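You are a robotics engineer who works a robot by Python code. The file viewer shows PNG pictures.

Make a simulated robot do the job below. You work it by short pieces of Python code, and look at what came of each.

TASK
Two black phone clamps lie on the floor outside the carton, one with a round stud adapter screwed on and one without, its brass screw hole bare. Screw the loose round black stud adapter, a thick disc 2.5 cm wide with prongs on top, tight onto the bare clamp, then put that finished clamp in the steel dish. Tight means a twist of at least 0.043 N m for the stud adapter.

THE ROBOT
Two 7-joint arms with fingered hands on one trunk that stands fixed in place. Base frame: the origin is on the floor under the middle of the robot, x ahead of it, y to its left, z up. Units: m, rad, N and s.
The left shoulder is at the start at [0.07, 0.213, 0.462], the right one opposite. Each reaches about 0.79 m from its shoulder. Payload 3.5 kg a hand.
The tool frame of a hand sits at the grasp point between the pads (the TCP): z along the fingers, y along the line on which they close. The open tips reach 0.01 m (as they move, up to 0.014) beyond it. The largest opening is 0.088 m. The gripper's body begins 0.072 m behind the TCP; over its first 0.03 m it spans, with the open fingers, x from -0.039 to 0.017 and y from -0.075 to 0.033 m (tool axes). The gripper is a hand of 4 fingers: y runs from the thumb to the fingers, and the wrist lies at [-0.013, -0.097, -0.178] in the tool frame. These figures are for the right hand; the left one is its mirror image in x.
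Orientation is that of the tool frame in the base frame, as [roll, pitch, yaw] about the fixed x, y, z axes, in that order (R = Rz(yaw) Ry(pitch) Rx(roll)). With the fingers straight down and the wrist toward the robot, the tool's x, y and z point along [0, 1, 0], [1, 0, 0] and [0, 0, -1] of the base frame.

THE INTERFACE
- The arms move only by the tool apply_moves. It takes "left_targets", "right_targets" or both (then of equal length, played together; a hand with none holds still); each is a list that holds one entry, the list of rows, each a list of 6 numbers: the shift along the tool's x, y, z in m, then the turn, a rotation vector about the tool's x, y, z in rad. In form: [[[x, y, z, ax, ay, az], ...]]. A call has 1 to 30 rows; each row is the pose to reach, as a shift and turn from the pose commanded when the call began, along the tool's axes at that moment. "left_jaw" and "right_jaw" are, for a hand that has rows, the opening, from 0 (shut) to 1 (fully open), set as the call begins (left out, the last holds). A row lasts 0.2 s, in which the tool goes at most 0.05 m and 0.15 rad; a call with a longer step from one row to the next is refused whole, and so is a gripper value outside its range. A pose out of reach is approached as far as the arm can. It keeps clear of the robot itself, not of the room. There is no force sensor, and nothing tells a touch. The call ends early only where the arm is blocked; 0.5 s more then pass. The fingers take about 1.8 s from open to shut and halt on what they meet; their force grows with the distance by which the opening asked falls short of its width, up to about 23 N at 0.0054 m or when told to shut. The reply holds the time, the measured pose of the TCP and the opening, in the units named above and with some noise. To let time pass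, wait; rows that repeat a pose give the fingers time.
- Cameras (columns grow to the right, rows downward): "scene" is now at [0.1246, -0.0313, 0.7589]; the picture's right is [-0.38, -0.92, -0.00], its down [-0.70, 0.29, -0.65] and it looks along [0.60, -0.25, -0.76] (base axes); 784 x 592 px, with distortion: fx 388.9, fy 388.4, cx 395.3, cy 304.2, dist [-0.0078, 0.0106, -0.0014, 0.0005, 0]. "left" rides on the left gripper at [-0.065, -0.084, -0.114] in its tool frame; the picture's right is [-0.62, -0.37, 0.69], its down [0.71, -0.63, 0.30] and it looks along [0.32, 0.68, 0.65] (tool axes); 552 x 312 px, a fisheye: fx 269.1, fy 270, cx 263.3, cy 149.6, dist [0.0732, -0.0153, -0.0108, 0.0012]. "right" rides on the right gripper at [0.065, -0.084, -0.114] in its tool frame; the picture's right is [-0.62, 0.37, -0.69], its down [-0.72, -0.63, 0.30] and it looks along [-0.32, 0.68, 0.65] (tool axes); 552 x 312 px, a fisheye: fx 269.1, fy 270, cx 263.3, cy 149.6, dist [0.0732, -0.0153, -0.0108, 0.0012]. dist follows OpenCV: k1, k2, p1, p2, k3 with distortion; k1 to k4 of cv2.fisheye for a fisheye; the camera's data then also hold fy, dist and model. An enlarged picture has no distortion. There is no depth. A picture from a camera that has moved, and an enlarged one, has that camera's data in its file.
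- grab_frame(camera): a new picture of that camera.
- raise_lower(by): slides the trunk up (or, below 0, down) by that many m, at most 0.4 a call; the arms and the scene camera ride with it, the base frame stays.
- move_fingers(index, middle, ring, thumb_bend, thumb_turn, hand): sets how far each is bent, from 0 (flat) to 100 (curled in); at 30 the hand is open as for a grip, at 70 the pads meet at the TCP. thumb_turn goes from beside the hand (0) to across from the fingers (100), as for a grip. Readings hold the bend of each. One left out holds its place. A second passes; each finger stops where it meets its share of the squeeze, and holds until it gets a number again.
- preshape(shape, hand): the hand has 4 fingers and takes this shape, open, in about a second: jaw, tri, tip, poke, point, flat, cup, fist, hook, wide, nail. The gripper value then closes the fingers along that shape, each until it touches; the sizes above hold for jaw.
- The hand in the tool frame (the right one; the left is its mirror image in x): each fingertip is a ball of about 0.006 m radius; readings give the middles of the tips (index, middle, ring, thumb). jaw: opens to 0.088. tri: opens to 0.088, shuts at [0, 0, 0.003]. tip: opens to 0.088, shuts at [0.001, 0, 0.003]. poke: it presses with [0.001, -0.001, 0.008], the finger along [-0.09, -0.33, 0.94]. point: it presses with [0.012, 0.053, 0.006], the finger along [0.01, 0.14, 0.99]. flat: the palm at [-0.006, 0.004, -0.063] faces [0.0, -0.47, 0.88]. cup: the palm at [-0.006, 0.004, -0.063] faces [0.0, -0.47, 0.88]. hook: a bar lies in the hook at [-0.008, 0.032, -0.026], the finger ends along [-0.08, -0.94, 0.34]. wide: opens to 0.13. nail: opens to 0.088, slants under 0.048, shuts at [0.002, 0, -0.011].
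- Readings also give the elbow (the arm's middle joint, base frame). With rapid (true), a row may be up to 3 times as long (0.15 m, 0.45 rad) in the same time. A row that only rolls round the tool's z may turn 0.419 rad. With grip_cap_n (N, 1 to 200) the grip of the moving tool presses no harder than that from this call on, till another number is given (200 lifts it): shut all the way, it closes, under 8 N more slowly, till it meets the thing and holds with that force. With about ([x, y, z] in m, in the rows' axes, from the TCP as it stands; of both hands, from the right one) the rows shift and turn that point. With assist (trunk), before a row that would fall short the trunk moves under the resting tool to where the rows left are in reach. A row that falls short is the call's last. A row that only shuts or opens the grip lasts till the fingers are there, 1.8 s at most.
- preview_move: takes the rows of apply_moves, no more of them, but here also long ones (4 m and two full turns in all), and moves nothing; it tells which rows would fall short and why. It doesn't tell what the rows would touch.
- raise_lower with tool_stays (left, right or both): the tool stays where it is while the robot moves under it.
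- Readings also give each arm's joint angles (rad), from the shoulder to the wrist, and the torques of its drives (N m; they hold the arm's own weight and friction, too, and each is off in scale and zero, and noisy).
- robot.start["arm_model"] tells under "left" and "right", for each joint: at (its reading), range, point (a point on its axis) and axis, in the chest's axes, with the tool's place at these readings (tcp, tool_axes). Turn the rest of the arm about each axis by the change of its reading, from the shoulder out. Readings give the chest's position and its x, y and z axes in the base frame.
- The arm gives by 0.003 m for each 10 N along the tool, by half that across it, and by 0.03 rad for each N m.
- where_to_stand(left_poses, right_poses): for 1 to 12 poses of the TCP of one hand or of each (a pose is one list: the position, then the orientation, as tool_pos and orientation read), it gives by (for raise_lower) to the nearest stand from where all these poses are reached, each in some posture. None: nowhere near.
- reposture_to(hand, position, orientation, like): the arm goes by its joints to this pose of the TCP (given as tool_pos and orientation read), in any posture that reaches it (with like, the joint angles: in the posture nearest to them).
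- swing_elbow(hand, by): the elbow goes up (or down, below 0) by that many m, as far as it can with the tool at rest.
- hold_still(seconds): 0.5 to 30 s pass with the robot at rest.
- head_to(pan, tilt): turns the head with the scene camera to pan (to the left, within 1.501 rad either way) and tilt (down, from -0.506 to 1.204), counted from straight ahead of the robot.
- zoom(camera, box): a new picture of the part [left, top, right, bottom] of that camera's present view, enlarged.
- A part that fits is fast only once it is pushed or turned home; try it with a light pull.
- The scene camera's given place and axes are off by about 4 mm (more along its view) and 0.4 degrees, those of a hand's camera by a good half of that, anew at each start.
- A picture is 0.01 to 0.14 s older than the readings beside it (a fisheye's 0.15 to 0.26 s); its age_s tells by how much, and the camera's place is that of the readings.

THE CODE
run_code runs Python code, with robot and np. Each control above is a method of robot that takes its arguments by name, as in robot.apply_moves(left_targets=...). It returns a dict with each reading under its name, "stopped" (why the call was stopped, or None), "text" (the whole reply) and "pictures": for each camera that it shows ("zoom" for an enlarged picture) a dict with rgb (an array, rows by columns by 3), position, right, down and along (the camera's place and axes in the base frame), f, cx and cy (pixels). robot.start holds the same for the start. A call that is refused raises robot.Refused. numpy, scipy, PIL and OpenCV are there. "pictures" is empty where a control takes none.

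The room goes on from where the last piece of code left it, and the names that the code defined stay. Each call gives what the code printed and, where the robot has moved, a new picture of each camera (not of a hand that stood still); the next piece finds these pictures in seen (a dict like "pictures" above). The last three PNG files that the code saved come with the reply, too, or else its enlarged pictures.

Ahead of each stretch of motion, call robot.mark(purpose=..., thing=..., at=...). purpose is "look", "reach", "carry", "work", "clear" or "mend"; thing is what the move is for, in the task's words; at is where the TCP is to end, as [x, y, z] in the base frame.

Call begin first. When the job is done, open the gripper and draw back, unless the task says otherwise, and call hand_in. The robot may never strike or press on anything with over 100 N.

Request:
begin()

```text
The code runs in /workdir/runs/start0.
clock: 0.0
left_tool_pos: [0.4608, -0.078, 0.2456]
left_orientation: [-3.14, -0.002, 1.573]
left_opening: 0.0878
left_shape: jaw
left_bend: [30.0, 30.0, 30.0, 30.0, 97.0]
left_fingertips: [[-0.0043, 0.0489, 0.0026], [0.0088, 0.0505, 0.0029], [0.0236, 0.0501, 0.0003], [-0.0006, -0.0495, 0.001]]
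left_joint angles: [2.065, -0.187, 1.164, 1.716, 1.216, 0.204, 0.328]
left_joint torques: [12.26, 2.19, 4.34, -3.88, 0.31, 0.42, -0.14]
left_elbow: [0.3256, 0.1314, 0.5873]
right_tool_pos: [0.3249, -0.3558, 0.1955]
right_orientation: [-3.137, -0.002, 1.572]
right_opening: 0.0876
right_shape: jaw
right_bend: [30.0, 30.0, 30.0, 30.0, 97.0]
right_fingertips: [[0.0046, 0.049, 0.0024], [-0.009, 0.0498, 0.003], [-0.0231, 0.0506, 0.0], [-0.0011, -0.0498, 0.0006]]
right_joint angles: [2.499, 0.468, -0.862, 2.51, -0.801, 0.45, -1.126]
right_joint torques: [5.01, -5.97, -0.55, -0.97, -0.87, 0.2, 0.03]
right_elbow: [0.2391, -0.3645, 0.6561]
trunk travel left (down, up): [-0.025, 0.815]
chest position: [0.0007, -0.0007, 0.4616]
chest axes: [[1.0, 0.0004, -0.0026], [-0.0004, 1.0, 0.0017], [0.0026, -0.0017, 1.0]]
head pan, tilt: [-0.393, 0.857]
at 0 s; pictures: scene, right, left
```

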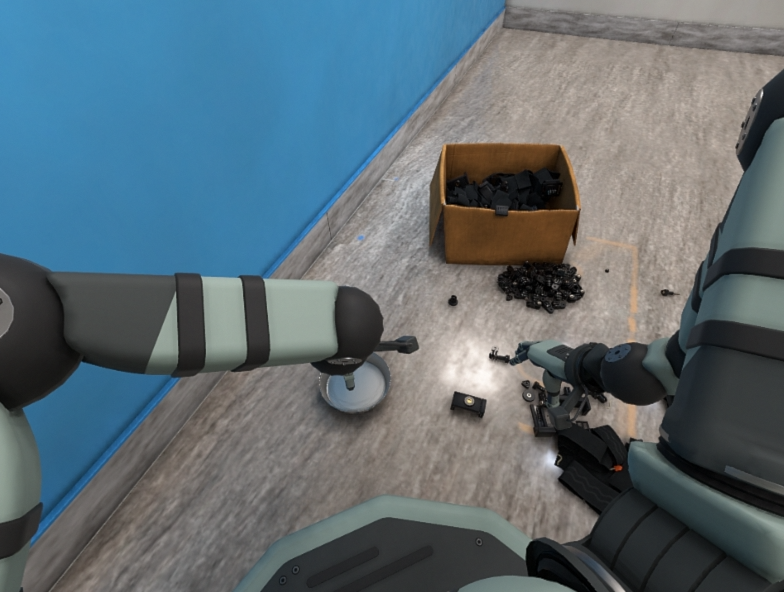

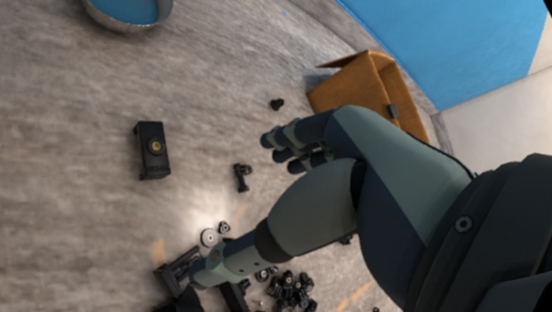

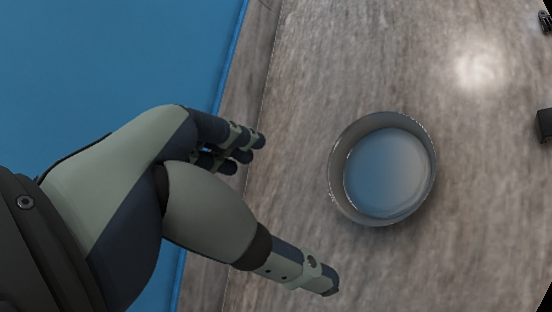

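```python
import cv2
from PIL import Image
print(robot.start.keys())
print(robot.start['arm_model'])
for k,v in robot.start['pictures'].items():
    print(k,{a:b for a,b in v.items() if a!='rgb'})
z1=robot.zoom(camera='scene',box=[420,270,550,368])
z2=robot.zoom(camera='scene',box=[430,350,560,448])
z3=robot.zoom(camera='scene',box=[500,340,680,520])
print(z1['text'])
```

```text
dict_keys(['stopped', 'text', 'clock', 'left_tool_pos', 'left_orientation', 'left_opening', 'left_shape', 'left_bend', 'left_fingertips', 'left_joint angles', 'left_joint torques', 'left_elbow', 'right_tool_pos', 'right_orientation', 'right_opening', 'right_shape', 'right_bend', 'right_fingertips', 'right_joint angles', 'right_joint torques', 'right_elbow', 'trunk travel left (down, up)', 'chest position', 'chest axes', 'head pan, tilt', 'pictures', 'arm_model'])
{'left': {'at': [2.06403, -0.18745, 1.16361, 1.71566, 1.21667, 0.20368, 0.32812], 'range': [[-1.15192, 2.96706], [-0.40143, 2.56563], [-2.56563, 2.56563], [0.03491, 2.51327], [-1.46608, 1.46608], [-2.00713, 2.00713], [-3.00197, 3.00197]], 'point': [[0.0688, 0.1462, 0.0001], [0.0688, 0.2137, 0.0], [0.1453, 0.1972, 0.0414], [0.3249, 0.1328, 0.1256], [0.3304, -0.0683, 0.0284], [0.3623, -0.0637, -0.0364], [0.3956, -0.0638, -0.0802]], 'axis': [[0.0, -1.0, 0.0017], [-0.4759, 0.0015, 0.8795], [-0.8641, 0.1856, -0.4678], [0.5019, 0.3878, -0.7731], [0.8605, -0.3141, 0.4011], [-0.2559, -0.9473, -0.1928], [-0.6054, 0.0016, 0.7959]], 'slides': [False, False, False, False, False, False, False], 'tcp': [0.46, -0.0767, -0.2138], 'tool_axes': [[-0.0007, 1.0, -0.0025], [1.0, 0.0007, 0.0045], [0.0045, -0.0025, -1.0]]}, 'right': {'at': [2.50001, 0.4674, -0.86167, 2.50961, -0.8018, 0.44977, -1.12626], 'range': [[-1.15192, 2.96706], [-0.40143, 2.56563], [-2.56563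, 2.56563], [0.03491, 2.51327], [-1.46608, 1.46608], [-2.00713, 2.00713], [-3.00197, 3.00197]], 'point': [[0.0688, -0.1446, 0.0006], [0.0688, -0.2121, 0.0007], [0.1159, -0.2519, 0.0642], [0.2351, -0.3643, 0.1933], [0.1982, -0.3963, -0.0248], [0.2268, -0.3681, -0.0849], [0.2601, -0.3681, -0.1287]], 'axis': [[0.0, -1.0, 0.0017], [0.8027, -0.001, -0.5963], [0.5323, -0.4494, 0.7174], [0.7842, 0.581, -0.218], [-0.5717, 0.813, 0.1101], [-0.7186, -0.4315, -0.5453], [0.6051, -0.0014, -0.7962]], 'slides': [False, False, False, False, False, False, False], 'tcp': [0.3244, -0.3558, -0.2624], 'tool_axes': [[-0.0004, 1.0, -0.0021], [1.0, 0.0004, 0.0041], [0.0041, -0.0021, -1.0]]}}
scene {'position': array([ 0.1246, -0.0313,  0.7589]), 'right': array([-3.823e-01, -9.240e-01, -6.000e-04]), 'down': array([-0.7003,  0.2901, -0.6522]), 'along': array([ 0.6029, -0.2489, -0.758 ]), 'f': 388.9, 'cx': 395.3, 'cy': 304.2, 'fy': 388.4, 'dist': array([-0.0078,  0.0106, -0.0014,  0.0005,  0.    ]), 'model': 'radial', 'age_s': 0.048}
right {'position': array([ 0.2415, -0.2913,  0.31  ]), 'right': array([ 0.3698, -0.621 ,  0.6911]), 'down': array([-0.63  , -0.7143, -0.3047]), 'along': array([ 0.6829, -0.3227, -0.6554]), 'f': 269.1, 'cx': 263.3, 'cy': 149.6, 'fy': 270.0, 'dist': array([ 0.0732, -0.0153, -0.0108,  0.0012]), 'model': 'fisheye', 'age_s': 0.211}
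left {'position': array([ 0.3783, -0.142 ,  0.3584]), 'right': array([-0.3689, -0.62  , -0.6925]), 'down': array([-0.6311,  0.714 , -0.3031]), 'along': array([ 0.6823,  0.3252, -0.6547]), 'f': 269.1, 'cx': 263.3, 'cy': 149.6, 'fy': 270.0, 'dist': array([ 0.0732, -0.0153, -0.0108,  0.0012]), 'model': 'fisheye', 'age_s': 0.193}
6.01 times; it has an f, cx and cy of its own
at 0 s; pictures: 002_zoom.png, 003_zoom.png, 004_zoom.png
```

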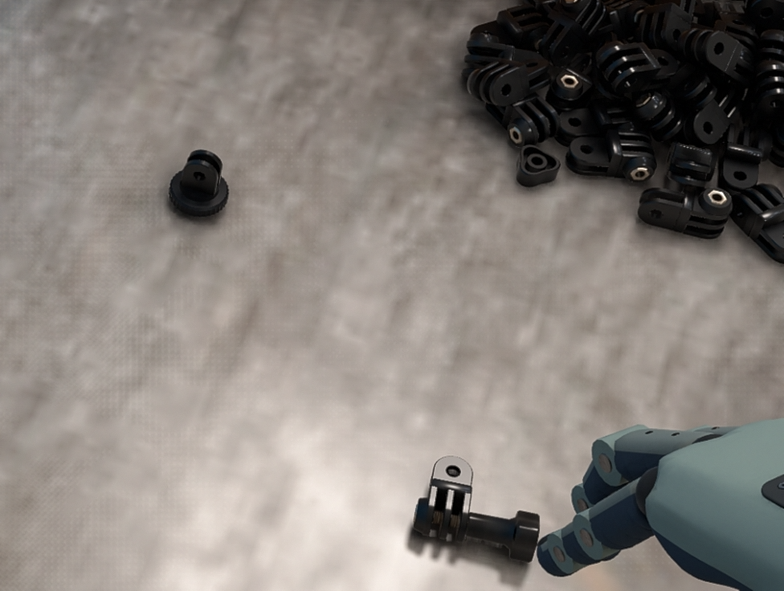

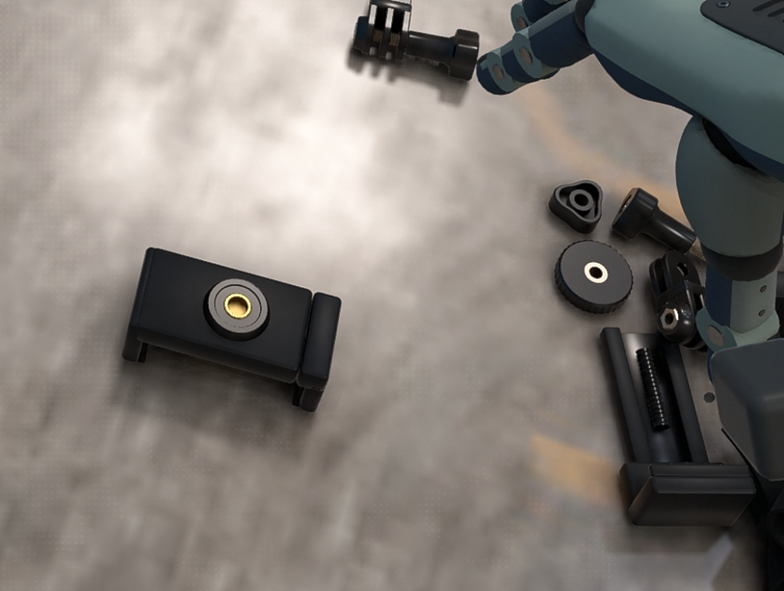

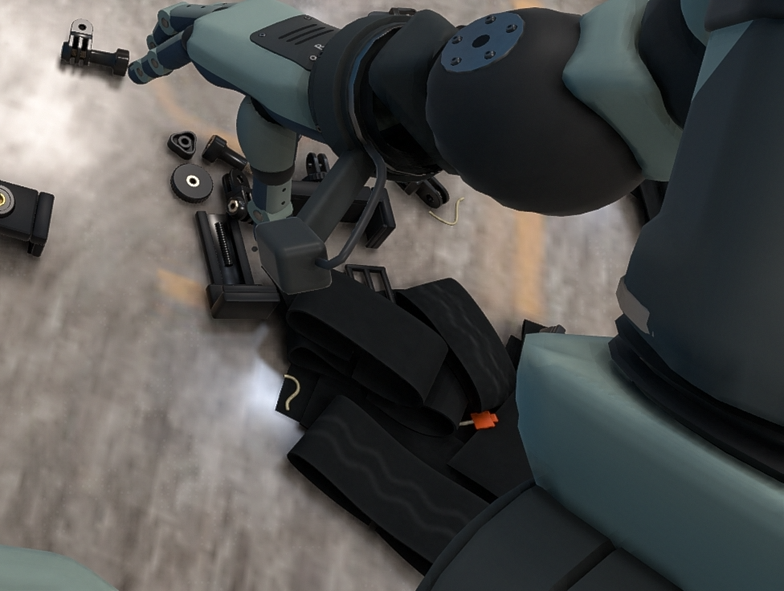

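```python
from scipy.spatial.transform import Rotation as Rot
np.set_printoptions(precision=4,suppress=True,linewidth=150)
def ray(p,u,v):
    fy=p.get('fy',p['f'])
    K=np.array([[p['f'],0,p['cx']],[0,fy,p['cy']],[0,0,1.]])
    pt=np.array([[[u,v]]],float)
    if p.get('model')=='fisheye':
        x,y=cv2.fisheye.undistortPoints(pt,K,np.array(p['dist'],float))[0,0]
    elif 'dist' in p and p['dist'] is not None:
        x,y=cv2.undistortPoints(pt,K,np.array(p['dist'],float))[0,0]
    else:
        x,y=(u-p['cx'])/p['f'],(v-p['cy'])/fy
    d=x*np.array(p['right'])+y*np.array(p['down'])+np.array(p['along'])
    return np.array(p['position']),d/np.linalg.norm(d)
def onz(p,u,v,z=0):
    o,d=ray(p,u,v); return o+d*(z-o[2])/d[2]
def proj(p,X):
    X=np.atleast_2d(np.array(X,float))-np.array(p['position'])
    C=np.stack([X@np.array(p['right']),X@np.array(p['down']),X@np.array(p['along'])],1)
    fy=p.get('fy',p['f'])
    K=np.array([[p['f'],0,p['cx']],[0,fy,p['cy']],[0,0,1.]])
    if p.get('model')=='fisheye':
        return cv2.fisheye.projectPoints(C[None],np.zeros(3),np.zeros(3),K,np.array(p['dist'],float))[0][0]
    D=np.array(p['dist'],float) if p.get('dist') is not None else np.zeros(5)
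    return cv2.projectPoints(C,np.zeros(3),np.zeros(3),K,D)[0][:,0]
def tri(rays):
    A=np.zeros((3,3));b=np.zeros(3)
    for o,d in rays:
        M=np.eye(3)-np.outer(d,d);A+=M;b+=M@o
    X=np.linalg.solve(A,b)
    return X,[np.linalg.norm(np.cross(X-o,d)) for o,d in rays]
def Z(cam,box):
    return robot.zoom(camera=cam,box=box)['pictures']['zoom']
za=Z('scene',[433,285,473,315])
zb=Z('scene',[439,382,499,427])
zc=Z('right',[250,88,304,118])
for z in (za,zb,zc): print({a:b for a,b in z.items() if a!='rgb'}, z['rgb'].shape)
```

```text
{'position': array([ 0.1246, -0.0313,  0.7589]), 'right': array([-0.3823, -0.924 , -0.0006]), 'down': array([-0.7003,  0.2901, -0.6522]), 'along': array([ 0.6029, -0.2489, -0.758 ]), 'f': 6030.2, 'cx': -503.3, 'cy': 360.4, 'age_s': 0.048} (591, 784, 3)
{'position': array([ 0.1246, -0.0313,  0.7589]), 'right': array([-0.3823, -0.924 , -0.0006]), 'down': array([-0.7003,  0.2901, -0.6522]), 'along': array([ 0.6029, -0.2489, -0.758 ]), 'f': 5073.7, 'cx': -571.1, 'cy': -1017.3, 'age_s': 0.048} (591, 784, 3)
{'position': array([ 0.2415, -0.2913,  0.31  ]), 'right': array([ 0.3698, -0.621 ,  0.6911]), 'down': array([-0.63  , -0.7143, -0.3047]), 'along': array([ 0.6829, -0.3227, -0.6554]), 'f': 2059.2, 'cx': 168.3, 'cy': 636.5, 'age_s': 0.211} (552, 552, 3)
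at 0 s; pictures: 005_zoom.png, 006_zoom.png, 007_zoom.png
```

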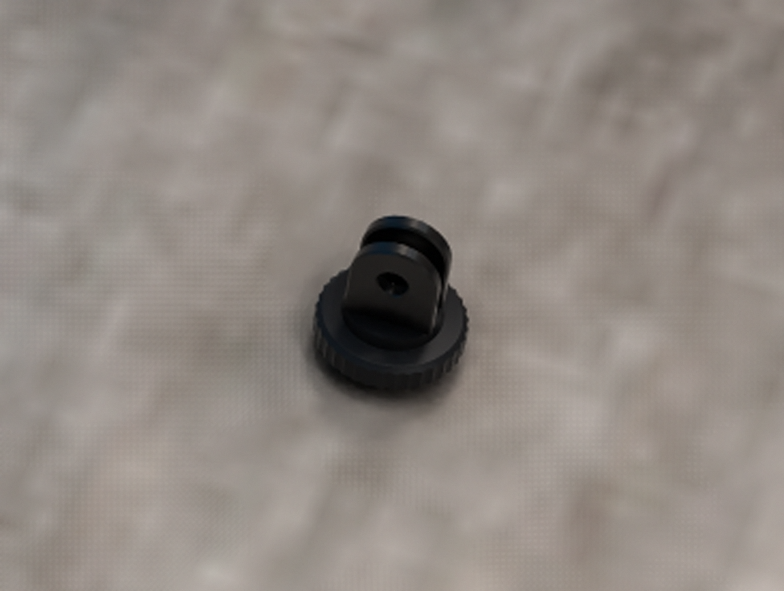

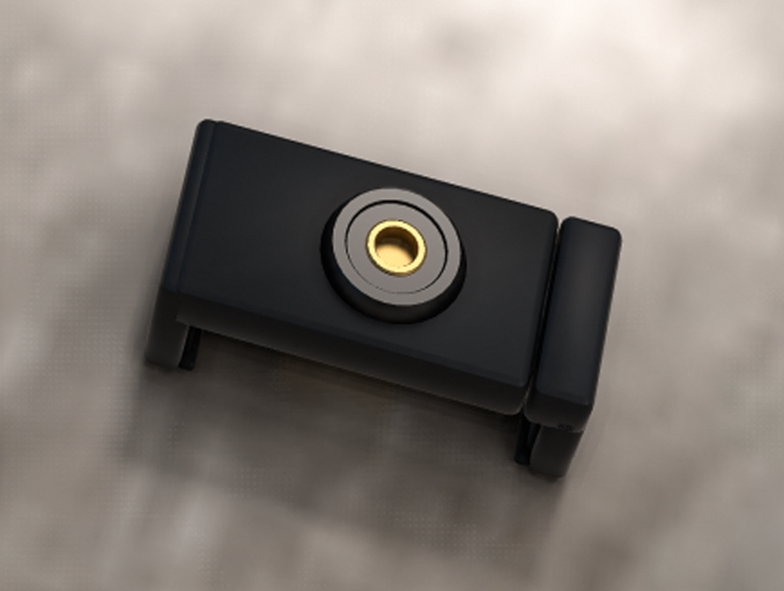

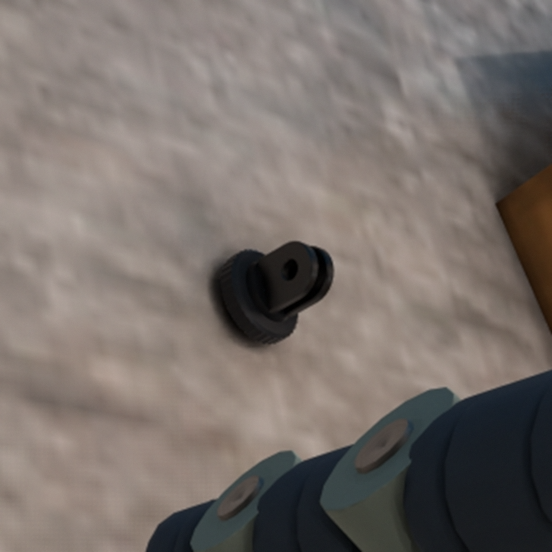

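```python
zd=Z('right',[117,115,187,185])
ze=Z('scene',[305,340,405,420])
zf=Z('left',[310,95,455,240])
for z in (zd,ze,zf): print({a:b for a,b in z.items() if a!='rgb'}, z['rgb'].shape)
```

```text
{'position': array([ 0.2415, -0.2913,  0.31  ]), 'right': array([ 0.3698, -0.621 ,  0.6911]), 'down': array([-0.63  , -0.7143, -0.3047]), 'along': array([ 0.6829, -0.3227, -0.6554]), 'f': 1817.9, 'cx': 1078.6, 'cy': 272.9, 'age_s': 0.211} (552, 552, 3)
{'position': array([ 0.1246, -0.0313,  0.7589]), 'right': array([-0.3823, -0.924 , -0.0006]), 'down': array([-0.7003,  0.2901, -0.6522]), 'along': array([ 0.6029, -0.2489, -0.758 ]), 'f': 2859.7, 'cx': 689.0, 'cy': -264.0, 'age_s': 0.048} (591, 784, 3)
{'position': array([ 0.3783, -0.142 ,  0.3584]), 'right': array([-0.3689, -0.62  , -0.6925]), 'down': array([-0.6311,  0.714 , -0.3031]), 'along': array([ 0.6823,  0.3252, -0.6547]), 'f': 804.8, 'cx': -141.2, 'cy': 209.1, 'age_s': 0.193} (552, 552, 3)
at 0 s; pictures: 008_zoom.png, 009_zoom.png, 010_zoom.png
```

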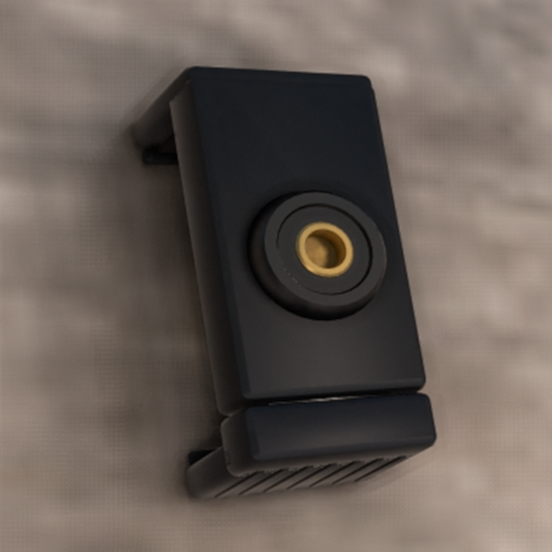

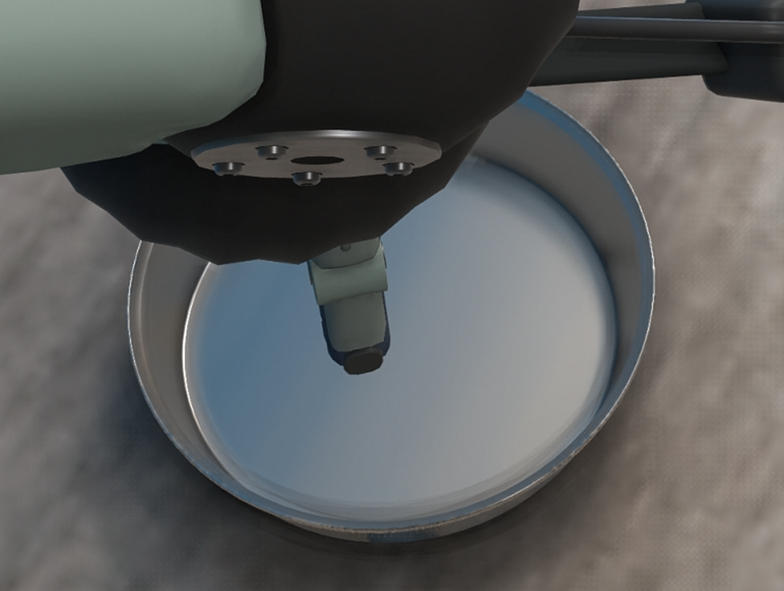

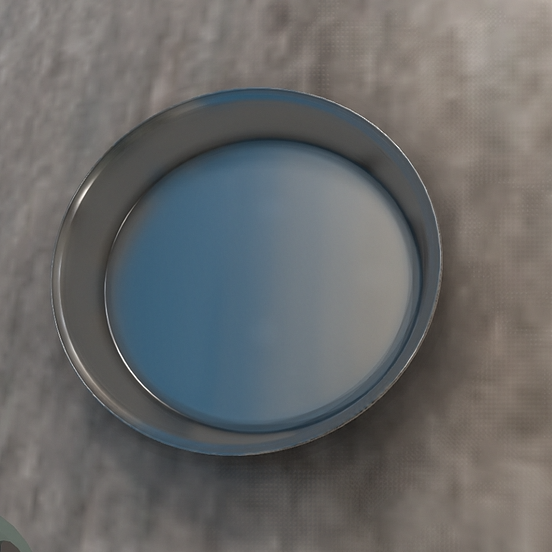

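```python
print('hole',tri([ray(zb,396.5,247),ray(zd,324.5,249.5)]))
for n,a,b in [('top far-left',(212,121),(371,77)),('top near-left',(168,291),(192,69)),('top far-right',(620,232),(434,437)),('top near-right',(588,402),(255,460)),('body far-right',(557,213),(424,385)),('body near-right',(527,385),(247,398)),('foot near-left',(150,364),(132,143)),('foot near-right',(560,477),(192,497))]:
    print(n,tri([ray(zb,*a),ray(zd,*b)]))
print('prong hole',tri([ray(za,392,283),ray(zc,290,268)]))
print('disc top',tri([ray(za,391,317),ray(zc,264,295)]))
for z in (0,0.005,0.01,0.015):
    print(z,onz(za,391,317,z),onz(zc,264,295,z), np.linalg.norm(onz(za,313,320,z)-onz(za,469,322,z)))
# dish
def circfit(P):
    A=np.c_[2*P[:,:2],np.ones(len(P))];b=(P[:,:2]**2).sum(1);s=np.linalg.lstsq(A,b,rcond=None)[0]
    return s[:2],np.sqrt(s[2]+s[0]**2+s[1]**2)
rimL=[(53,280),(255,88),(441,260),(240,455),(100,165),(380,130),(390,385),(95,395)]
rimS=[(128,310),(654,290),(385,534),(200,470),(560,468),(600,145)]
for z in (0.02,0.03,0.04,0.05):
    print(z,circfit(np.array([onz(zf,*q,z) for q in rimL])),circfit(np.array([onz(ze,*q,z) for q in rimS])))
botL=[(105,285),(265,139),(420,285),(250,432),(150,185)]
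print(circfit(np.array([onz(zf,*q,0.002) for q in botL])))
```

```text
hole (array([ 0.4036, -0.3089,  0.0309]), [np.float64(0.0021593820089971017), np.float64(0.002159382008997089)])
top far-left (array([ 0.4351, -0.2936,  0.0285]), [np.float64(0.001969249516044263), np.float64(0.0019692495160443125)])
top near-left (array([ 0.4125, -0.2742,  0.0272]), [np.float64(0.0017486905760543889), np.float64(0.0017486905760544025)])
top far-right (array([ 0.3932, -0.343 ,  0.0295]), [np.float64(0.002104392063582817), np.float64(0.002104392063582723)])
top near-right (array([ 0.3707, -0.3245,  0.0283]), [np.float64(0.0022035099079352363), np.float64(0.00220350990793527)])
body far-right (array([ 0.4006, -0.3365,  0.0268]), [np.float64(0.0023356631500938917), np.float64(0.002335663150093956)])
body near-right (array([ 0.3765, -0.3169,  0.0295]), [np.float64(0.001991772282593344), np.float64(0.0019917722825934098)])
foot near-left (array([ 0.414 , -0.2758, -0.0047]), [np.float64(0.0027270177179917064), np.float64(0.0027270177179916037)])
foot near-right (array([ 0.37  , -0.324 ,  0.0039]), [np.float64(0.0020798100290846696), np.float64(0.00207981002908466)])
prong hole (array([ 0.6744, -0.4157,  0.0148]), [np.float64(0.002220195280235498), np.float64(0.002220195280235598)])
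disc top (array([ 0.6786, -0.4197,  0.0002]), [np.float64(0.0021590518165924303), np.float64(0.0021590518165924737)])
0 [ 0.6799 -0.4222 -0.    ] [ 0.677  -0.4175  0.    ] 0.026001081532610673
0.005 [ 0.6762 -0.4196  0.005 ] [ 0.6699 -0.4154  0.005 ] 0.025829773840341592
0.01 [ 0.6726 -0.417   0.01  ] [ 0.6629 -0.4134  0.01  ] 0.025658466148072462
0.015 [ 0.6689 -0.4144  0.015 ] [ 0.6559 -0.4114  0.015 ] 0.02548715845580328
0.02 (array([ 0.5427, -0.1088]), np.float64(0.07939507732600232)) (array([ 0.5493, -0.1127]), np.float64(0.07674289629004392))
0.03 (array([ 0.5379, -0.1098]), np.float64(0.0770488870976911)) (array([ 0.5436, -0.1116]), np.float64(0.07570428624416481))
0.04 (array([ 0.533 , -0.1108]), np.float64(0.07470269686938255)) (array([ 0.5378, -0.1105]), np.float64(0.07466567619828285))
0.05 (array([ 0.5282, -0.1118]), np.float64(0.07235650664107106)) (array([ 0.5321, -0.1094]), np.float64(0.07362706615240286))
(array([ 0.5381, -0.1097]), np.float64(0.06541411621805479))
at 0 s; pictures: none, as the robot has not moved
```

```python
from scipy.optimize import least_squares
AM=robot.start['arm_model']
last=robot.start
def chest(r=None):
    r=r or last
    return np.array(r['chest position']),np.array(r['chest axes']).T
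def fk(h,q,r=None,full=False,dz=0):
    m=AM[h]; R=np.eye(3); t=np.zeros(3); pts=[]
    for i in range(7):
        a=np.array(m['axis'][i]);a=a/np.linalg.norm(a);p=np.array(m['point'][i])
        pts.append(R@p+t)
        Ri=Rot.from_rotvec(a*(q[i]-m['at'][i])).as_matrix()
        t=R@(p-Ri@p)+t; R=R@Ri
    P=R@np.array(m['tcp'])+t; Rt=R@np.array(m['tool_axes']).T
    c,C=chest(r); c=c+np.array([0,0,dz])
    if full: return C@P+c,C@Rt,[C@x+c for x in pts]
    return C@P+c,C@Rt
def ik(h,P,R,q0,dz=0,margin=0.03):
    rg=np.array(AM[h]['range']); lo=rg[:,0]+margin; hi=rg[:,1]-margin
    q0=np.clip(np.array(q0,float),lo+1e-4,hi-1e-4)
    def f(q):
        p,r=fk(h,q,dz=dz)
        return np.r_[(p-P),0.2*Rot.from_matrix(r@R.T).as_rotvec(),0.001*(q-q0)]
    s=least_squares(f,q0,bounds=(lo,hi),max_nfev=60)
    e=f(s.x); return s.x,np.linalg.norm(e[:3]),np.linalg.norm(e[3:6])/0.2
def Rdown(psi):
    c,s=np.cos(np.radians(psi)),np.sin(np.radians(psi))
    y=np.array([c,s,0]);z=np.array([0,0,-1.]);return np.c_[np.cross(y,z),y,z]
def Rt(psi,ax=0,ay=0):
    return Rdown(psi)@Rot.from_rotvec([0,np.radians(ay),0]).as_matrix()@Rot.from_rotvec([np.radians(ax),0,0]).as_matrix()
def pose(h,r=None):
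    r=r or last
    return np.array(r[h+'_tool_pos']),Rot.from_euler('xyz',r[h+'_orientation']).as_matrix()
for h in ('left','right'):
    print(fk(h,last[h+'_joint angles'],full=True))
H=np.array([0.4036,-0.3089,0.031])
q=last['right_joint angles']
for sgn in (1,-1):
    q=last['right_joint angles']
    for psi in range(0,sgn*220,sgn*20):
        q,e,a=ik('right',H+[0,0,0.02],Rdown(psi),q); print(psi,q,round(e,4),round(a,3))
# prong face direction
a=onz(za,343,312,0.008);b=onz(za,433,335,0.008);print(a,b,np.degrees(np.arctan2(*(b-a)[[1,0]])),np.linalg.norm(b-a))
a=onz(zc,257,262,0.008);b=onz(zc,276,315,0.008);print(a,b,np.degrees(np.arctan2(*(b-a)[[1,0]])),np.linalg.norm(b-a))
```

```text
(array([ 0.4603, -0.0771,  0.2469]), array([[-0.0006,  1.    ,  0.0028],
       [ 1.    ,  0.0006, -0.0018],
       [-0.0018,  0.0028, -1.    ]]), [array([0.0694, 0.1455, 0.4618]), array([0.0694, 0.213 , 0.4618]), array([0.146 , 0.1965, 0.503 ]), array([0.3258, 0.1321, 0.5869]), array([ 0.3312, -0.0688,  0.4894]), array([ 0.3629, -0.0642,  0.4245]), array([ 0.3962, -0.0642,  0.3807])])
(array([ 0.3239, -0.356 ,  0.1973]), array([[ 0.0001,  1.    , -0.0004],
       [ 1.    , -0.0001, -0.0003],
       [-0.0003, -0.0004, -1.    ]]), [array([ 0.0696, -0.1453,  0.4618]), array([ 0.0696, -0.2128,  0.4618]), array([ 0.1169, -0.2527,  0.525 ]), array([ 0.2366, -0.3654,  0.6534]), array([ 0.1988, -0.3969,  0.4354]), array([ 0.2271, -0.3686,  0.3752]), array([ 0.2602, -0.3685,  0.3313])])
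0 [ 1.8697  0.3858 -0.2659  2.0598 -0.5359  0.7595 -0.6629] 0.0 0.0
20 [ 1.842   0.4293 -0.365   1.9606 -0.8055  0.503  -1.0698] 0.0 0.0
40 [ 1.8083  0.4227 -0.4322  1.8261 -0.9432  0.2326 -1.2965] 0.0 0.0
60 [ 1.7618  0.3945 -0.4778  1.6656 -1.0416 -0.0197 -1.449 ] 0.0 0.0
80 [ 1.7056  0.3581 -0.5069  1.4897 -1.1261 -0.2482 -1.5685] 0.0 0.0
100 [ 1.6456  0.3171 -0.5258  1.3113 -1.2024 -0.4535 -1.6761] 0.0 0.0
120 [ 1.5886  0.2679 -0.5449  1.1481 -1.2693 -0.6335 -1.7896] 0.0 0.0
140 [ 1.5413  0.1968 -0.5902  1.0259 -1.3237 -0.7701 -1.93  ] 0.0 0.0
160 [ 1.5062  0.0795 -0.7074  0.9777 -1.3612 -0.8208 -2.1241] 0.0 0.0
180 [ 1.4737 -0.0988 -0.9055  1.035  -1.3564 -0.7677 -2.4025] 0.0 0.0
200 [ 1.4196 -0.3132 -1.1245  1.1826 -1.2925 -0.6544 -2.7499] 0.0 0.0
0 [ 1.8697  0.3858 -0.2659  2.0598 -0.5359  0.7595 -0.6629] 0.0 0.0
-20 [ 1.8902  0.3993 -0.0023  2.1053  0.1207  0.8828 -0.0048] 0.0 0.0
-40 [1.83   0.2791 0.1916 2.0678 0.7017 0.756  0.7563] 0.0 0.0
-60 [1.7911 0.2122 0.2993 1.9812 0.9409 0.492  1.1706] 0.0 0.0
-80 [1.7622 0.203  0.3854 1.8566 1.055  0.2172 1.4023] 0.0 0.0
-100 [ 1.7269  0.2186  0.4563  1.702   1.131  -0.0383  1.5611] 0.0 0.0
-120 [ 1.683   0.2444  0.5141  1.5288  1.1928 -0.2694  1.6886] 0.0 0.0
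-140 [ 1.6334  0.2762  0.5626  1.3502  1.246  -0.4764  1.8063] 0.0 0.0
-160 [ 1.5826  0.3174  0.6101  1.1839  1.2892 -0.6564  1.9321] 0.0 0.0
-180 [ 1.5352  0.3816  0.6792  1.0551  1.3182 -0.7911  2.0875] 0.0 0.0
-200 [ 1.4917  0.4913  0.8103  0.9979  1.3259 -0.841   2.2977] 0.0 0.0
[ 0.678  -0.4112  0.008 ] [ 0.6679 -0.4226  0.008 ] -131.8147421673666 0.015233713694262525
[ 0.6723 -0.4076  0.008 ] [ 0.6644 -0.42    0.008 ] -122.31017132818104 0.0147199765491621
at 0 s; pictures: none, as the robot has not moved
```

```python
A=np.array([0.672,-0.416,0.0])
def rpy(R): return list(Rot.from_matrix(R).as_euler('xyz'))
for psi in (-38,0,52):
  for dz in (0,-0.02):
    q,e,a=ik('right',A+[0,0,0.018],Rdown(psi),last['right_joint angles'],dz=dz); print(psi,dz,q,round(e,4),round(a,3))
print(robot.where_to_stand(right_poses=[list(A+[0,0,0.018])+rpy(Rdown(-38))])['text'])
u=np.array([np.cos(np.radians(50.3)),np.sin(np.radians(50.3)),0])
for ay in (30,45,55,65):
  for ax in (0,):
    R=Rt(-39.7,ax,-ay)
    P=np.array([H[0],H[1],0.025])+0.026*u
    q,e,a=ik('left',P,R,last['left_joint angles']); print('width',ay,R[:,2],q,round(e,4),round(a,3),fk('left',q,full=True)[2][3:])
for ay in (45,60):
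    R=Rt(50.3,0,ay)
    P=np.array([H[0],H[1],0.025])
    q,e,a=ik('left',P,R,last['left_joint angles']); print('len',ay,R[:,2],q,round(e,4),round(a,3))
sc=robot.start['pictures']['scene']
for n,p in [('carton near-left',(446,263)),('carton near right',(562,265)),('pile left',(498,285)),('thumbscrew',(500,356)),('disc nut',(528,396))]:
    print(n,onz(sc,*p,0))
zg=Z('right',[180,90,370,300]); zh=Z('left',[170,100,350,305])
```

```text
-38 0 [ 1.1867  0.2263 -0.3378  0.1986  0.003  -0.4174  0.6954] 0.008 0.023
-38 -0.02 [ 1.2297  0.2301 -0.3044  0.2108  0.0132 -0.4611  0.6441] 0.0015 0.005
0 0 [ 1.1621  0.4142  0.6157  0.1975 -0.0033 -0.4107 -0.7268] 0.0134 0.042
0 -0.02 [ 1.2011  0.4197  0.5751  0.1991 -0.0052 -0.4596 -0.6959] 0.0072 0.024
52 0 [ 1.1633  0.4965  0.9145  0.1962 -0.001  -0.8145 -1.7298] 0.0491 0.204
52 -0.02 [ 1.1983  0.5033  0.887   0.1962 -0.0011 -0.8552 -1.7043] 0.0438 0.188
by: None
width 30 [-0.3194 -0.3847 -0.866 ] [ 0.939  -0.3714  1.5507  0.6347  0.4349  0.1107 -1.4145] 0.0025 0.009 [array([0.2825, 0.079 , 0.3051]), array([ 0.3967, -0.0926,  0.219 ]), array([ 0.4068, -0.1475,  0.1728]), array([ 0.4186, -0.1857,  0.1351])]
width 45 [-0.4517 -0.544  -0.7071] [ 0.9656 -0.3714  1.2667  0.5205  0.2036 -0.2733 -1.0378] 0.0044 0.014 [array([0.2824, 0.0803, 0.3039]), array([ 0.4021, -0.0704,  0.1903]), array([ 0.4265, -0.1199,  0.1435]), array([ 0.4329, -0.165 ,  0.1126])]
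width 55 [-0.5232 -0.6303 -0.5736] [ 0.9132 -0.3714  1.2273  0.4284  0.0724 -0.4434 -0.9154] 0.0099 0.033 [array([0.2733, 0.0806, 0.292 ]), array([ 0.3995, -0.0546,  0.1667]), array([ 0.4312, -0.1031,  0.1233]), array([ 0.4355, -0.1516,  0.0978])]
width 65 [-0.5789 -0.6973 -0.4226] [ 0.8481 -0.3714  1.2897  0.3488  0.0152 -0.5736 -0.8809] 0.0179 0.067 [array([0.2628, 0.0801, 0.2806]), array([ 0.3937, -0.0425,  0.1473]), array([ 0.4296, -0.089 ,  0.1051]), array([ 0.433 , -0.1402,  0.0851])]
len 45 [-0.544   0.4517 -0.7071] [ 0.5611 -0.3714  1.8778  1.1024 -0.0449  1.7995 -1.4424] 0.1509 0.759
len 60 [-0.6663  0.5532 -0.5   ] [ 0.5697 -0.3714  1.8788  1.095  -0.1044  1.9034 -1.6336] 0.1757 0.862
carton near-left [ 0.8156 -0.472  -0.    ]
carton near right [ 0.6829 -0.7701  0.    ]
pile left [ 0.6854 -0.5615  0.    ]
thumbscrew [ 0.4894 -0.4434  0.    ]
disc nut [ 0.3794 -0.4435  0.    ]
at 0 s; pictures: scene, 012_zoom.png, 013_zoom.png
```

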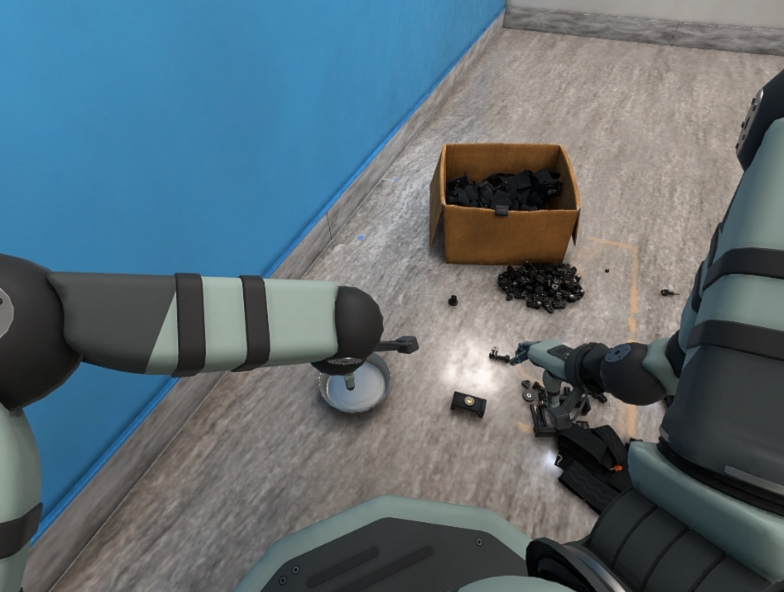

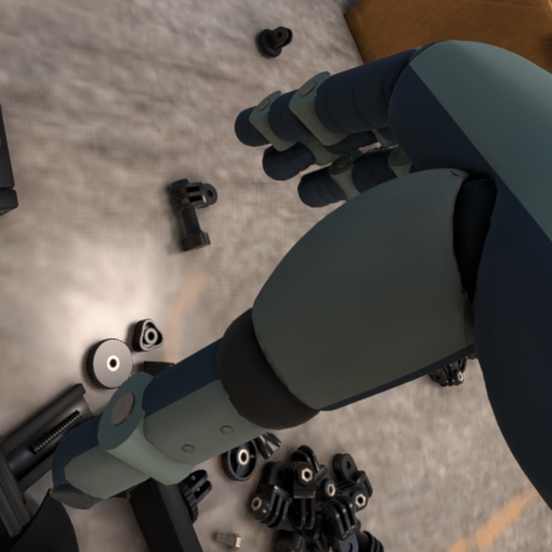

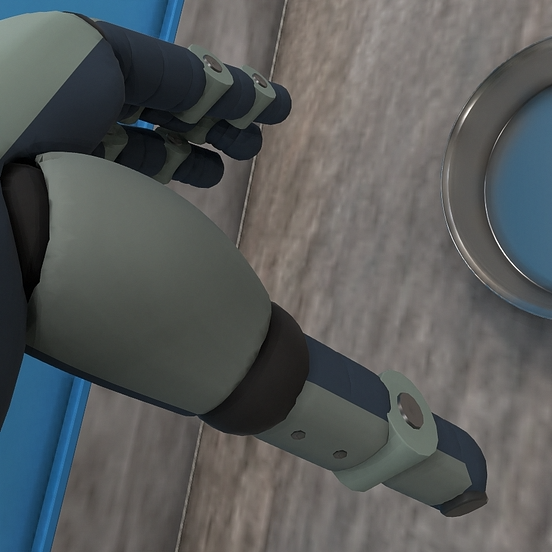

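```python
def ik2(h,P,R,q0,dz=0,margin=0.02):
    q=q0
    for i in range(4): q,e,a=ik(h,P,R,q,dz=dz,margin=margin)
    return q,e,a
A=np.array([0.675,-0.418,0.0])
for ax in (0,-5,-10,-15):
    R=Rt(-38,ax,0)
    q,e,a=ik2('right',A+[0,0,0.018],R,last['right_joint angles'],dz=-0.024); print(ax,R[:,2],q,round(e,4),round(a,3), robot.where_to_stand(right_poses=[list(A+[0,0,0.018])+rpy(R)])['text'])
for ay in (45,55,65):
  for ax in (0,-8,-15):
   for dpsi in (0,-10):
    R=Rt(-39.7+dpsi,ax,-ay)
    P=np.array([H[0],H[1],0.025])+0.024*u
    q,e,a=ik2('left',P,R,last['left_joint angles'],dz=-0.024); print(ay,ax,dpsi,q,round(e,4),round(a,3),robot.where_to_stand(left_poses=[list(P)+rpy(R)])['text'])
```

```text
0 [ 0.  0. -1.] [ 1.23    0.2353 -0.3185  0.1957 -0.0001 -0.4718  0.6584] 0.0026 0.008 by: None
-5 [ 0.0687 -0.0537 -0.9962] [ 1.3319  0.2059 -0.1303  0.4361  0.1901 -0.2503  0.4433] 0.0 0.0 by: None
-10 [ 0.1368 -0.1069 -0.9848] [ 1.3755  0.2104 -0.0047  0.5644  0.2973 -0.0568  0.3395] 0.0 0.0 by: None
-15 [ 0.204  -0.1593 -0.9659] [1.3844 0.2306 0.1223 0.6315 0.3761 0.1197 0.2481] 0.0 0.0 by: None
45 0 0 [ 1.128  -0.3785  0.9042  0.6552 -0.0284 -0.2551 -0.5929] 0.0 0.0 by: None
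45 0 -10 [ 1.0687 -0.3814  1.1526  0.5345  0.1962 -0.4321 -0.9697] 0.0097 0.036 by: None
45 -8 0 [ 1.1485 -0.3324  0.8213  0.8181 -0.1821 -0.0165 -0.5382] 0.0 0.0 by: None
45 -8 -10 [ 1.0663 -0.3766  0.937   0.5726 -0.0903 -0.346  -0.7358] 0.0 0.0 by: None
45 -15 0 [ 1.1578 -0.3423  0.7012  0.8861 -0.3198  0.1794 -0.4715] 0.0 0.0 by: None
45 -15 -10 [ 1.072  -0.3224  0.8738  0.7153 -0.2403 -0.1526 -0.6966] 0.0 0.0 by: None
55 0 0 [ 0.9632 -0.3814  1.2083  0.4439  0.0825 -0.4664 -0.8582] 0.0012 0.004 by: None
55 0 -10 [ 1.0086 -0.3814  1.1238  0.4406  0.068  -0.5821 -0.8453] 0.0154 0.06 by: None
55 -8 0 [ 0.9985 -0.3037  0.9855  0.6618 -0.2136 -0.2211 -0.625 ] 0.0 0.0 by: None
55 -8 -10 [ 0.9389 -0.3814  1.2252  0.4091  0.0462 -0.5327 -0.9505] 0.0047 0.017 by: None
55 -15 0 [ 1.003  -0.2884  0.8724  0.7512 -0.3683 -0.0242 -0.5576] 0.0 0.0 by: None
55 -15 -10 [ 0.9204 -0.3373  1.0994  0.5039 -0.1828 -0.4034 -0.8044] 0.0 0.0 by: None
65 0 0 [ 0.8879 -0.3814  1.274   0.3554  0.016  -0.6007 -0.8304] 0.009 0.034 by: None
65 0 -10 [ 0.9401 -0.3814  1.1792  0.358   0.0127 -0.6983 -0.7941] 0.023 0.095 by: None
65 -8 0 [ 0.8297 -0.3723  1.2778  0.3685 -0.1137 -0.5218 -0.8177] 0.0 0.0 by: None
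65 -8 -10 [ 0.8788 -0.3814  1.2911  0.3385  0.0089 -0.6468 -0.9008] 0.013 0.051 by: None
65 -15 0 [ 0.8297 -0.2924  1.1477  0.5605 -0.322  -0.296  -0.6983] 0.0 0.0 by: None
65 -15 -10 [ 0.817  -0.3814  1.4157  0.3273  0.0051 -0.605  -1.0247] 0.0052 0.02 by: None
at 0 s; pictures: scene
```

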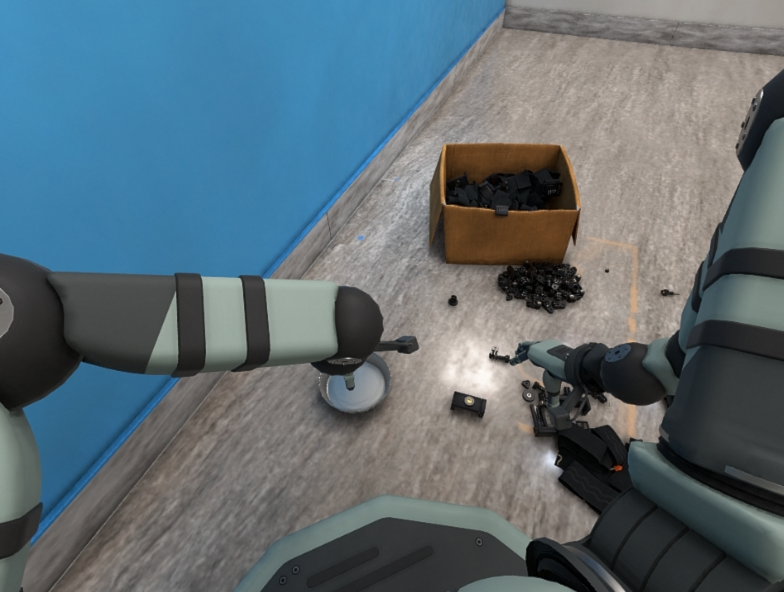

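```python
cmd={h:pose(h) for h in ('left','right')}
def row(h,P,R,base=None):
    P0,R0=base or cmd[h]
    return list(map(float,np.r_[R0.T@(np.array(P)-P0),Rot.from_matrix(R0.T@R).as_rotvec()]))
for ax in (0,-8,-15,-25):
    R=Rt(-38,ax,0)
    r=robot.preview_move(right_targets=[[row('right',A+[-0.02,0.01,0.09],R),row('right',A+[0,0,0.018+0.024],R),row('right',A+[0,0,0.018],R)]])
    print(ax,r['text'])
print(r.keys())
for ay,ax in ((30,0),(45,0),(45,-8),(55,-8),(45,-15)):
    R=Rt(-39.7,ax,-ay);P=np.array([H[0],H[1],0.025])+0.024*u
    r=robot.preview_move(left_targets=[[row('left',P-0.05*R[:,2],R),row('left',P+[0,0,0.024],R),row('left',P,R)]])
    print(ay,ax,r['text'])
```

```text
0 right hand would fall short: row 3 (row 3: the arm is stretched; short by 0.025 m and 0.0 rad; no clear posture reaches the last pose from here; with assist the robot looks for a place from which the rows are in reach)
right fingertips at the last pose, as now bent (base frame): [[0.718, -0.445, 0.019], [0.71, -0.457, 0.018], [0.701, -0.468, 0.021], [0.637, -0.388, 0.02]]
-8 every row is in reach
right fingertips at the last pose, as now bent (base frame): [[0.717, -0.445, 0.026], [0.71, -0.457, 0.025], [0.701, -0.468, 0.028], [0.637, -0.389, 0.013]]
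-15 every row is in reach
right fingertips at the last pose, as now bent (base frame): [[0.717, -0.445, 0.032], [0.709, -0.456, 0.032], [0.7, -0.467, 0.034], [0.638, -0.389, 0.007]]
-25 every row is in reach
right fingertips at the last pose, as now bent (base frame): [[0.715, -0.443, 0.04], [0.707, -0.455, 0.04], [0.697, -0.465, 0.043], [0.641, -0.391, -0.001]]
dict_keys(['stopped', 'text', 'every row is in reach', 'right fingertips at the last pose, as now bent (base frame)', 'pictures'])
30 0 left hand would fall short: row 2, 3 (row 2: the arm would meet the robot's body; short by 0.01 m and 0.0 rad; no clear posture reaches the last pose from here; with assist the robot looks for a place from which the rows are in reach)
left fingertips at the last pose, as now bent (base frame): [[0.453, -0.326, 0.027], [0.462, -0.317, 0.019], [0.47, -0.307, 0.014], [0.38, -0.259, 0.025]]
45 0 left hand would fall short: row 3 (row 3: the arm would meet the robot's body; short by 0.025 m and 0.0 rad; no clear posture reaches the last pose from here; it does with the tool turned by [0.122, -0.436, 0.262] rad about the base axes; with assist the robot looks for a place from which the rows are in reach)
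left fingertips at the last pose, as now bent (base frame): [[0.454, -0.325, 0.028], [0.46, -0.319, 0.017], [0.468, -0.31, 0.009], [0.38, -0.259, 0.025]]
45 -8 left hand would fall short: row 3 (row 3: the arm would meet the robot's body; short by 0.008 m and 0.0 rad; no clear posture reaches the last pose from here; with assist the robot looks for a place from which the rows are in reach)
left fingertips at the last pose, as now bent (base frame): [[0.457, -0.321, 0.033], [0.463, -0.315, 0.022], [0.471, -0.306, 0.014], [0.378, -0.263, 0.02]]
55 -8 left hand would fall short: row 3 (row 3: the arm would meet the robot's body; short by 0.024 m and 0.0 rad; no clear posture reaches the last pose from here; with assist the robot looks for a place from which the rows are in reach)
left fingertips at the last pose, as now bent (base frame): [[0.457, -0.32, 0.033], [0.463, -0.316, 0.021], [0.469, -0.307, 0.011], [0.377, -0.264, 0.021]]
45 -15 every row is in reach
left fingertips at the last pose, as now bent (base frame): [[0.459, -0.318, 0.037], [0.465, -0.311, 0.026], [0.473, -0.302, 0.019], [0.376, -0.267, 0.016]]
at 0 s; pictures: scene
```

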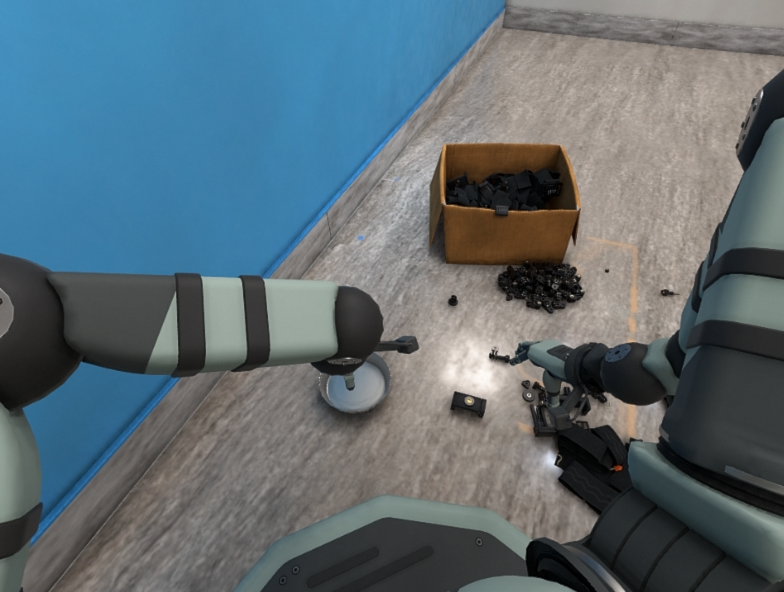

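```python
for ax in (-3,-5,-6):
    R=Rt(-38,ax,0)
    r=robot.preview_move(right_targets=[[row('right',A+[-0.02,0.01,0.09],R),row('right',A+[0,0,0.018+0.024],R),row('right',A+[0,0,0.018],R)]])
    print(ax,r['text'][:110])
import itertools
for ay,dpsi,ax in itertools.product((35,45,55),(0,8,16),(0,-6,-12)):
    R=Rt(-39.7+dpsi,ax,-ay);P=np.array([H[0],H[1],0.023])+0.024*u
    r=robot.preview_move(left_targets=[[row('left',P-0.05*R[:,2],R),row('left',P,R)]])
    w=np.array([u[1],-u[0],0])
    print(ay,dpsi,ax,'y in (u,w,z)',np.array([R[:,1]@u,R[:,1]@w,R[2,1]]).round(2),r['text'].split('\n')[0][:110])
```

```text
-3 right hand would fall short: row 3 (row 3: the arm is stretched; short by 0.013 m and 0.0 rad; no clear postur
-5 right hand would fall short: row 3 (row 3: the arm is stretched; short by 0.006 m and 0.0 rad; no clear postur
-6 every row is in reach
right fingertips at the last pose, as now bent (base frame): [[0.718, -0.445, 0.025], [0
35 0 0 y in (u,w,z) [0. 1. 0.] left hand would fall short: row 2 (row 2: the arm would meet the robot's body; short by 0.023 m and 0.0 rad; n
35 0 -6 y in (u,w,z) [0.06 0.99 0.09] left hand would fall short: row 2 (row 2: the arm would meet the robot's body; short by 0.008 m and 0.0 rad; a
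35 0 -12 y in (u,w,z) [0.12 0.98 0.17] every row is in reach
35 8 0 y in (u,w,z) [0.14 0.99 0.  ] left hand would fall short: row 2 (row 2: the arm would meet the robot's body; short by 0.01 m and 0.0 rad; no
35 8 -6 y in (u,w,z) [0.2  0.98 0.09] every row is in reach
35 8 -12 y in (u,w,z) [0.25 0.95 0.17] every row is in reach
35 16 0 y in (u,w,z) [0.28 0.96 0.  ] left hand would fall short: row 2 (row 2: the arm would meet the robot's body; short by 0.005 m and 0.0 rad; n
35 16 -6 y in (u,w,z) [0.33 0.94 0.09] every row is in reach
35 16 -12 y in (u,w,z) [0.38 0.91 0.17] every row is in reach
45 0 0 y in (u,w,z) [0. 1. 0.] left hand would fall short: row 2 (row 2: the arm would meet the robot's body; short by 0.024 m and 0.0 rad; n
45 0 -6 y in (u,w,z) [0.07 0.99 0.07] left hand would fall short: row 2 (row 2: the arm would meet the robot's body; short by 0.01 m and 0.0 rad; no
45 0 -12 y in (u,w,z) [0.15 0.98 0.15] left hand would fall short: row 2 (row 2: the arm would meet the robot's body; short by 0.005 m and 0.0 rad; n
45 8 0 y in (u,w,z) [0.14 0.99 0.  ] left hand would fall short: row 2 (row 2: the arm would meet the robot's body; short by 0.006 m and 0.0 rad; a
45 8 -6 y in (u,w,z) [0.21 0.97 0.07] every row is in reach
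45 8 -12 y in (u,w,z) [0.28 0.95 0.15] every row is in reach
45 16 0 y in (u,w,z) [0.28 0.96 0.  ] every row is in reach
45 16 -6 y in (u,w,z) [0.35 0.94 0.07] every row is in reach
45 16 -12 y in (u,w,z) [0.41 0.9  0.15] every row is in reach
55 0 0 y in (u,w,z) [0. 1. 0.] left hand would fall short: row 2 (row 2: the arm would meet the robot's body; short by 0.051 m and 0.0 rad; n
55 0 -6 y in (u,w,z) [0.09 0.99 0.06] left hand would fall short: row 2 (row 2: the arm would meet the robot's body; short by 0.032 m and 0.0 rad; n
55 0 -12 y in (u,w,z) [0.17 0.98 0.12] left hand would fall short: row 2 (row 2: the arm would meet the robot's body; short by 0.025 m and 0.0 rad; n
55 8 0 y in (u,w,z) [0.14 0.99 0.  ] left hand would fall short: row 2 (row 2: the arm would meet the robot's body; short by 0.02 m and 0.0 rad; no
55 8 -6 y in (u,w,z) [0.22 0.97 0.06] left hand would fall short: row 2 (row 2: the arm would meet the robot's body; short by 0.014 m and 0.0 rad; n
55 8 -12 y in (u,w,z) [0.3  0.94 0.12] left hand would fall short: row 2 (row 2: the arm would meet the robot's body; short by 0.01 m and 0.0 rad; no
55 16 0 y in (u,w,z) [0.28 0.96 0.  ] left hand would fall short: row 2 (row 2: the arm would meet the robot's body; short by 0.005 m and 0.0 rad; n
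55 16 -6 y in (u,w,z) [0.36 0.93 0.06] left hand would fall short: row 2 (row 2: the arm would meet the robot's body; short by 0.003 m and 0.0 rad; n
55 16 -12 y in (u,w,z) [0.43 0.89 0.12] left hand would fall short: row 2 (row 2: the arm would meet the robot's body; short by 0.007 m and 0.0 rad; n
at 0 s; pictures: scene
```

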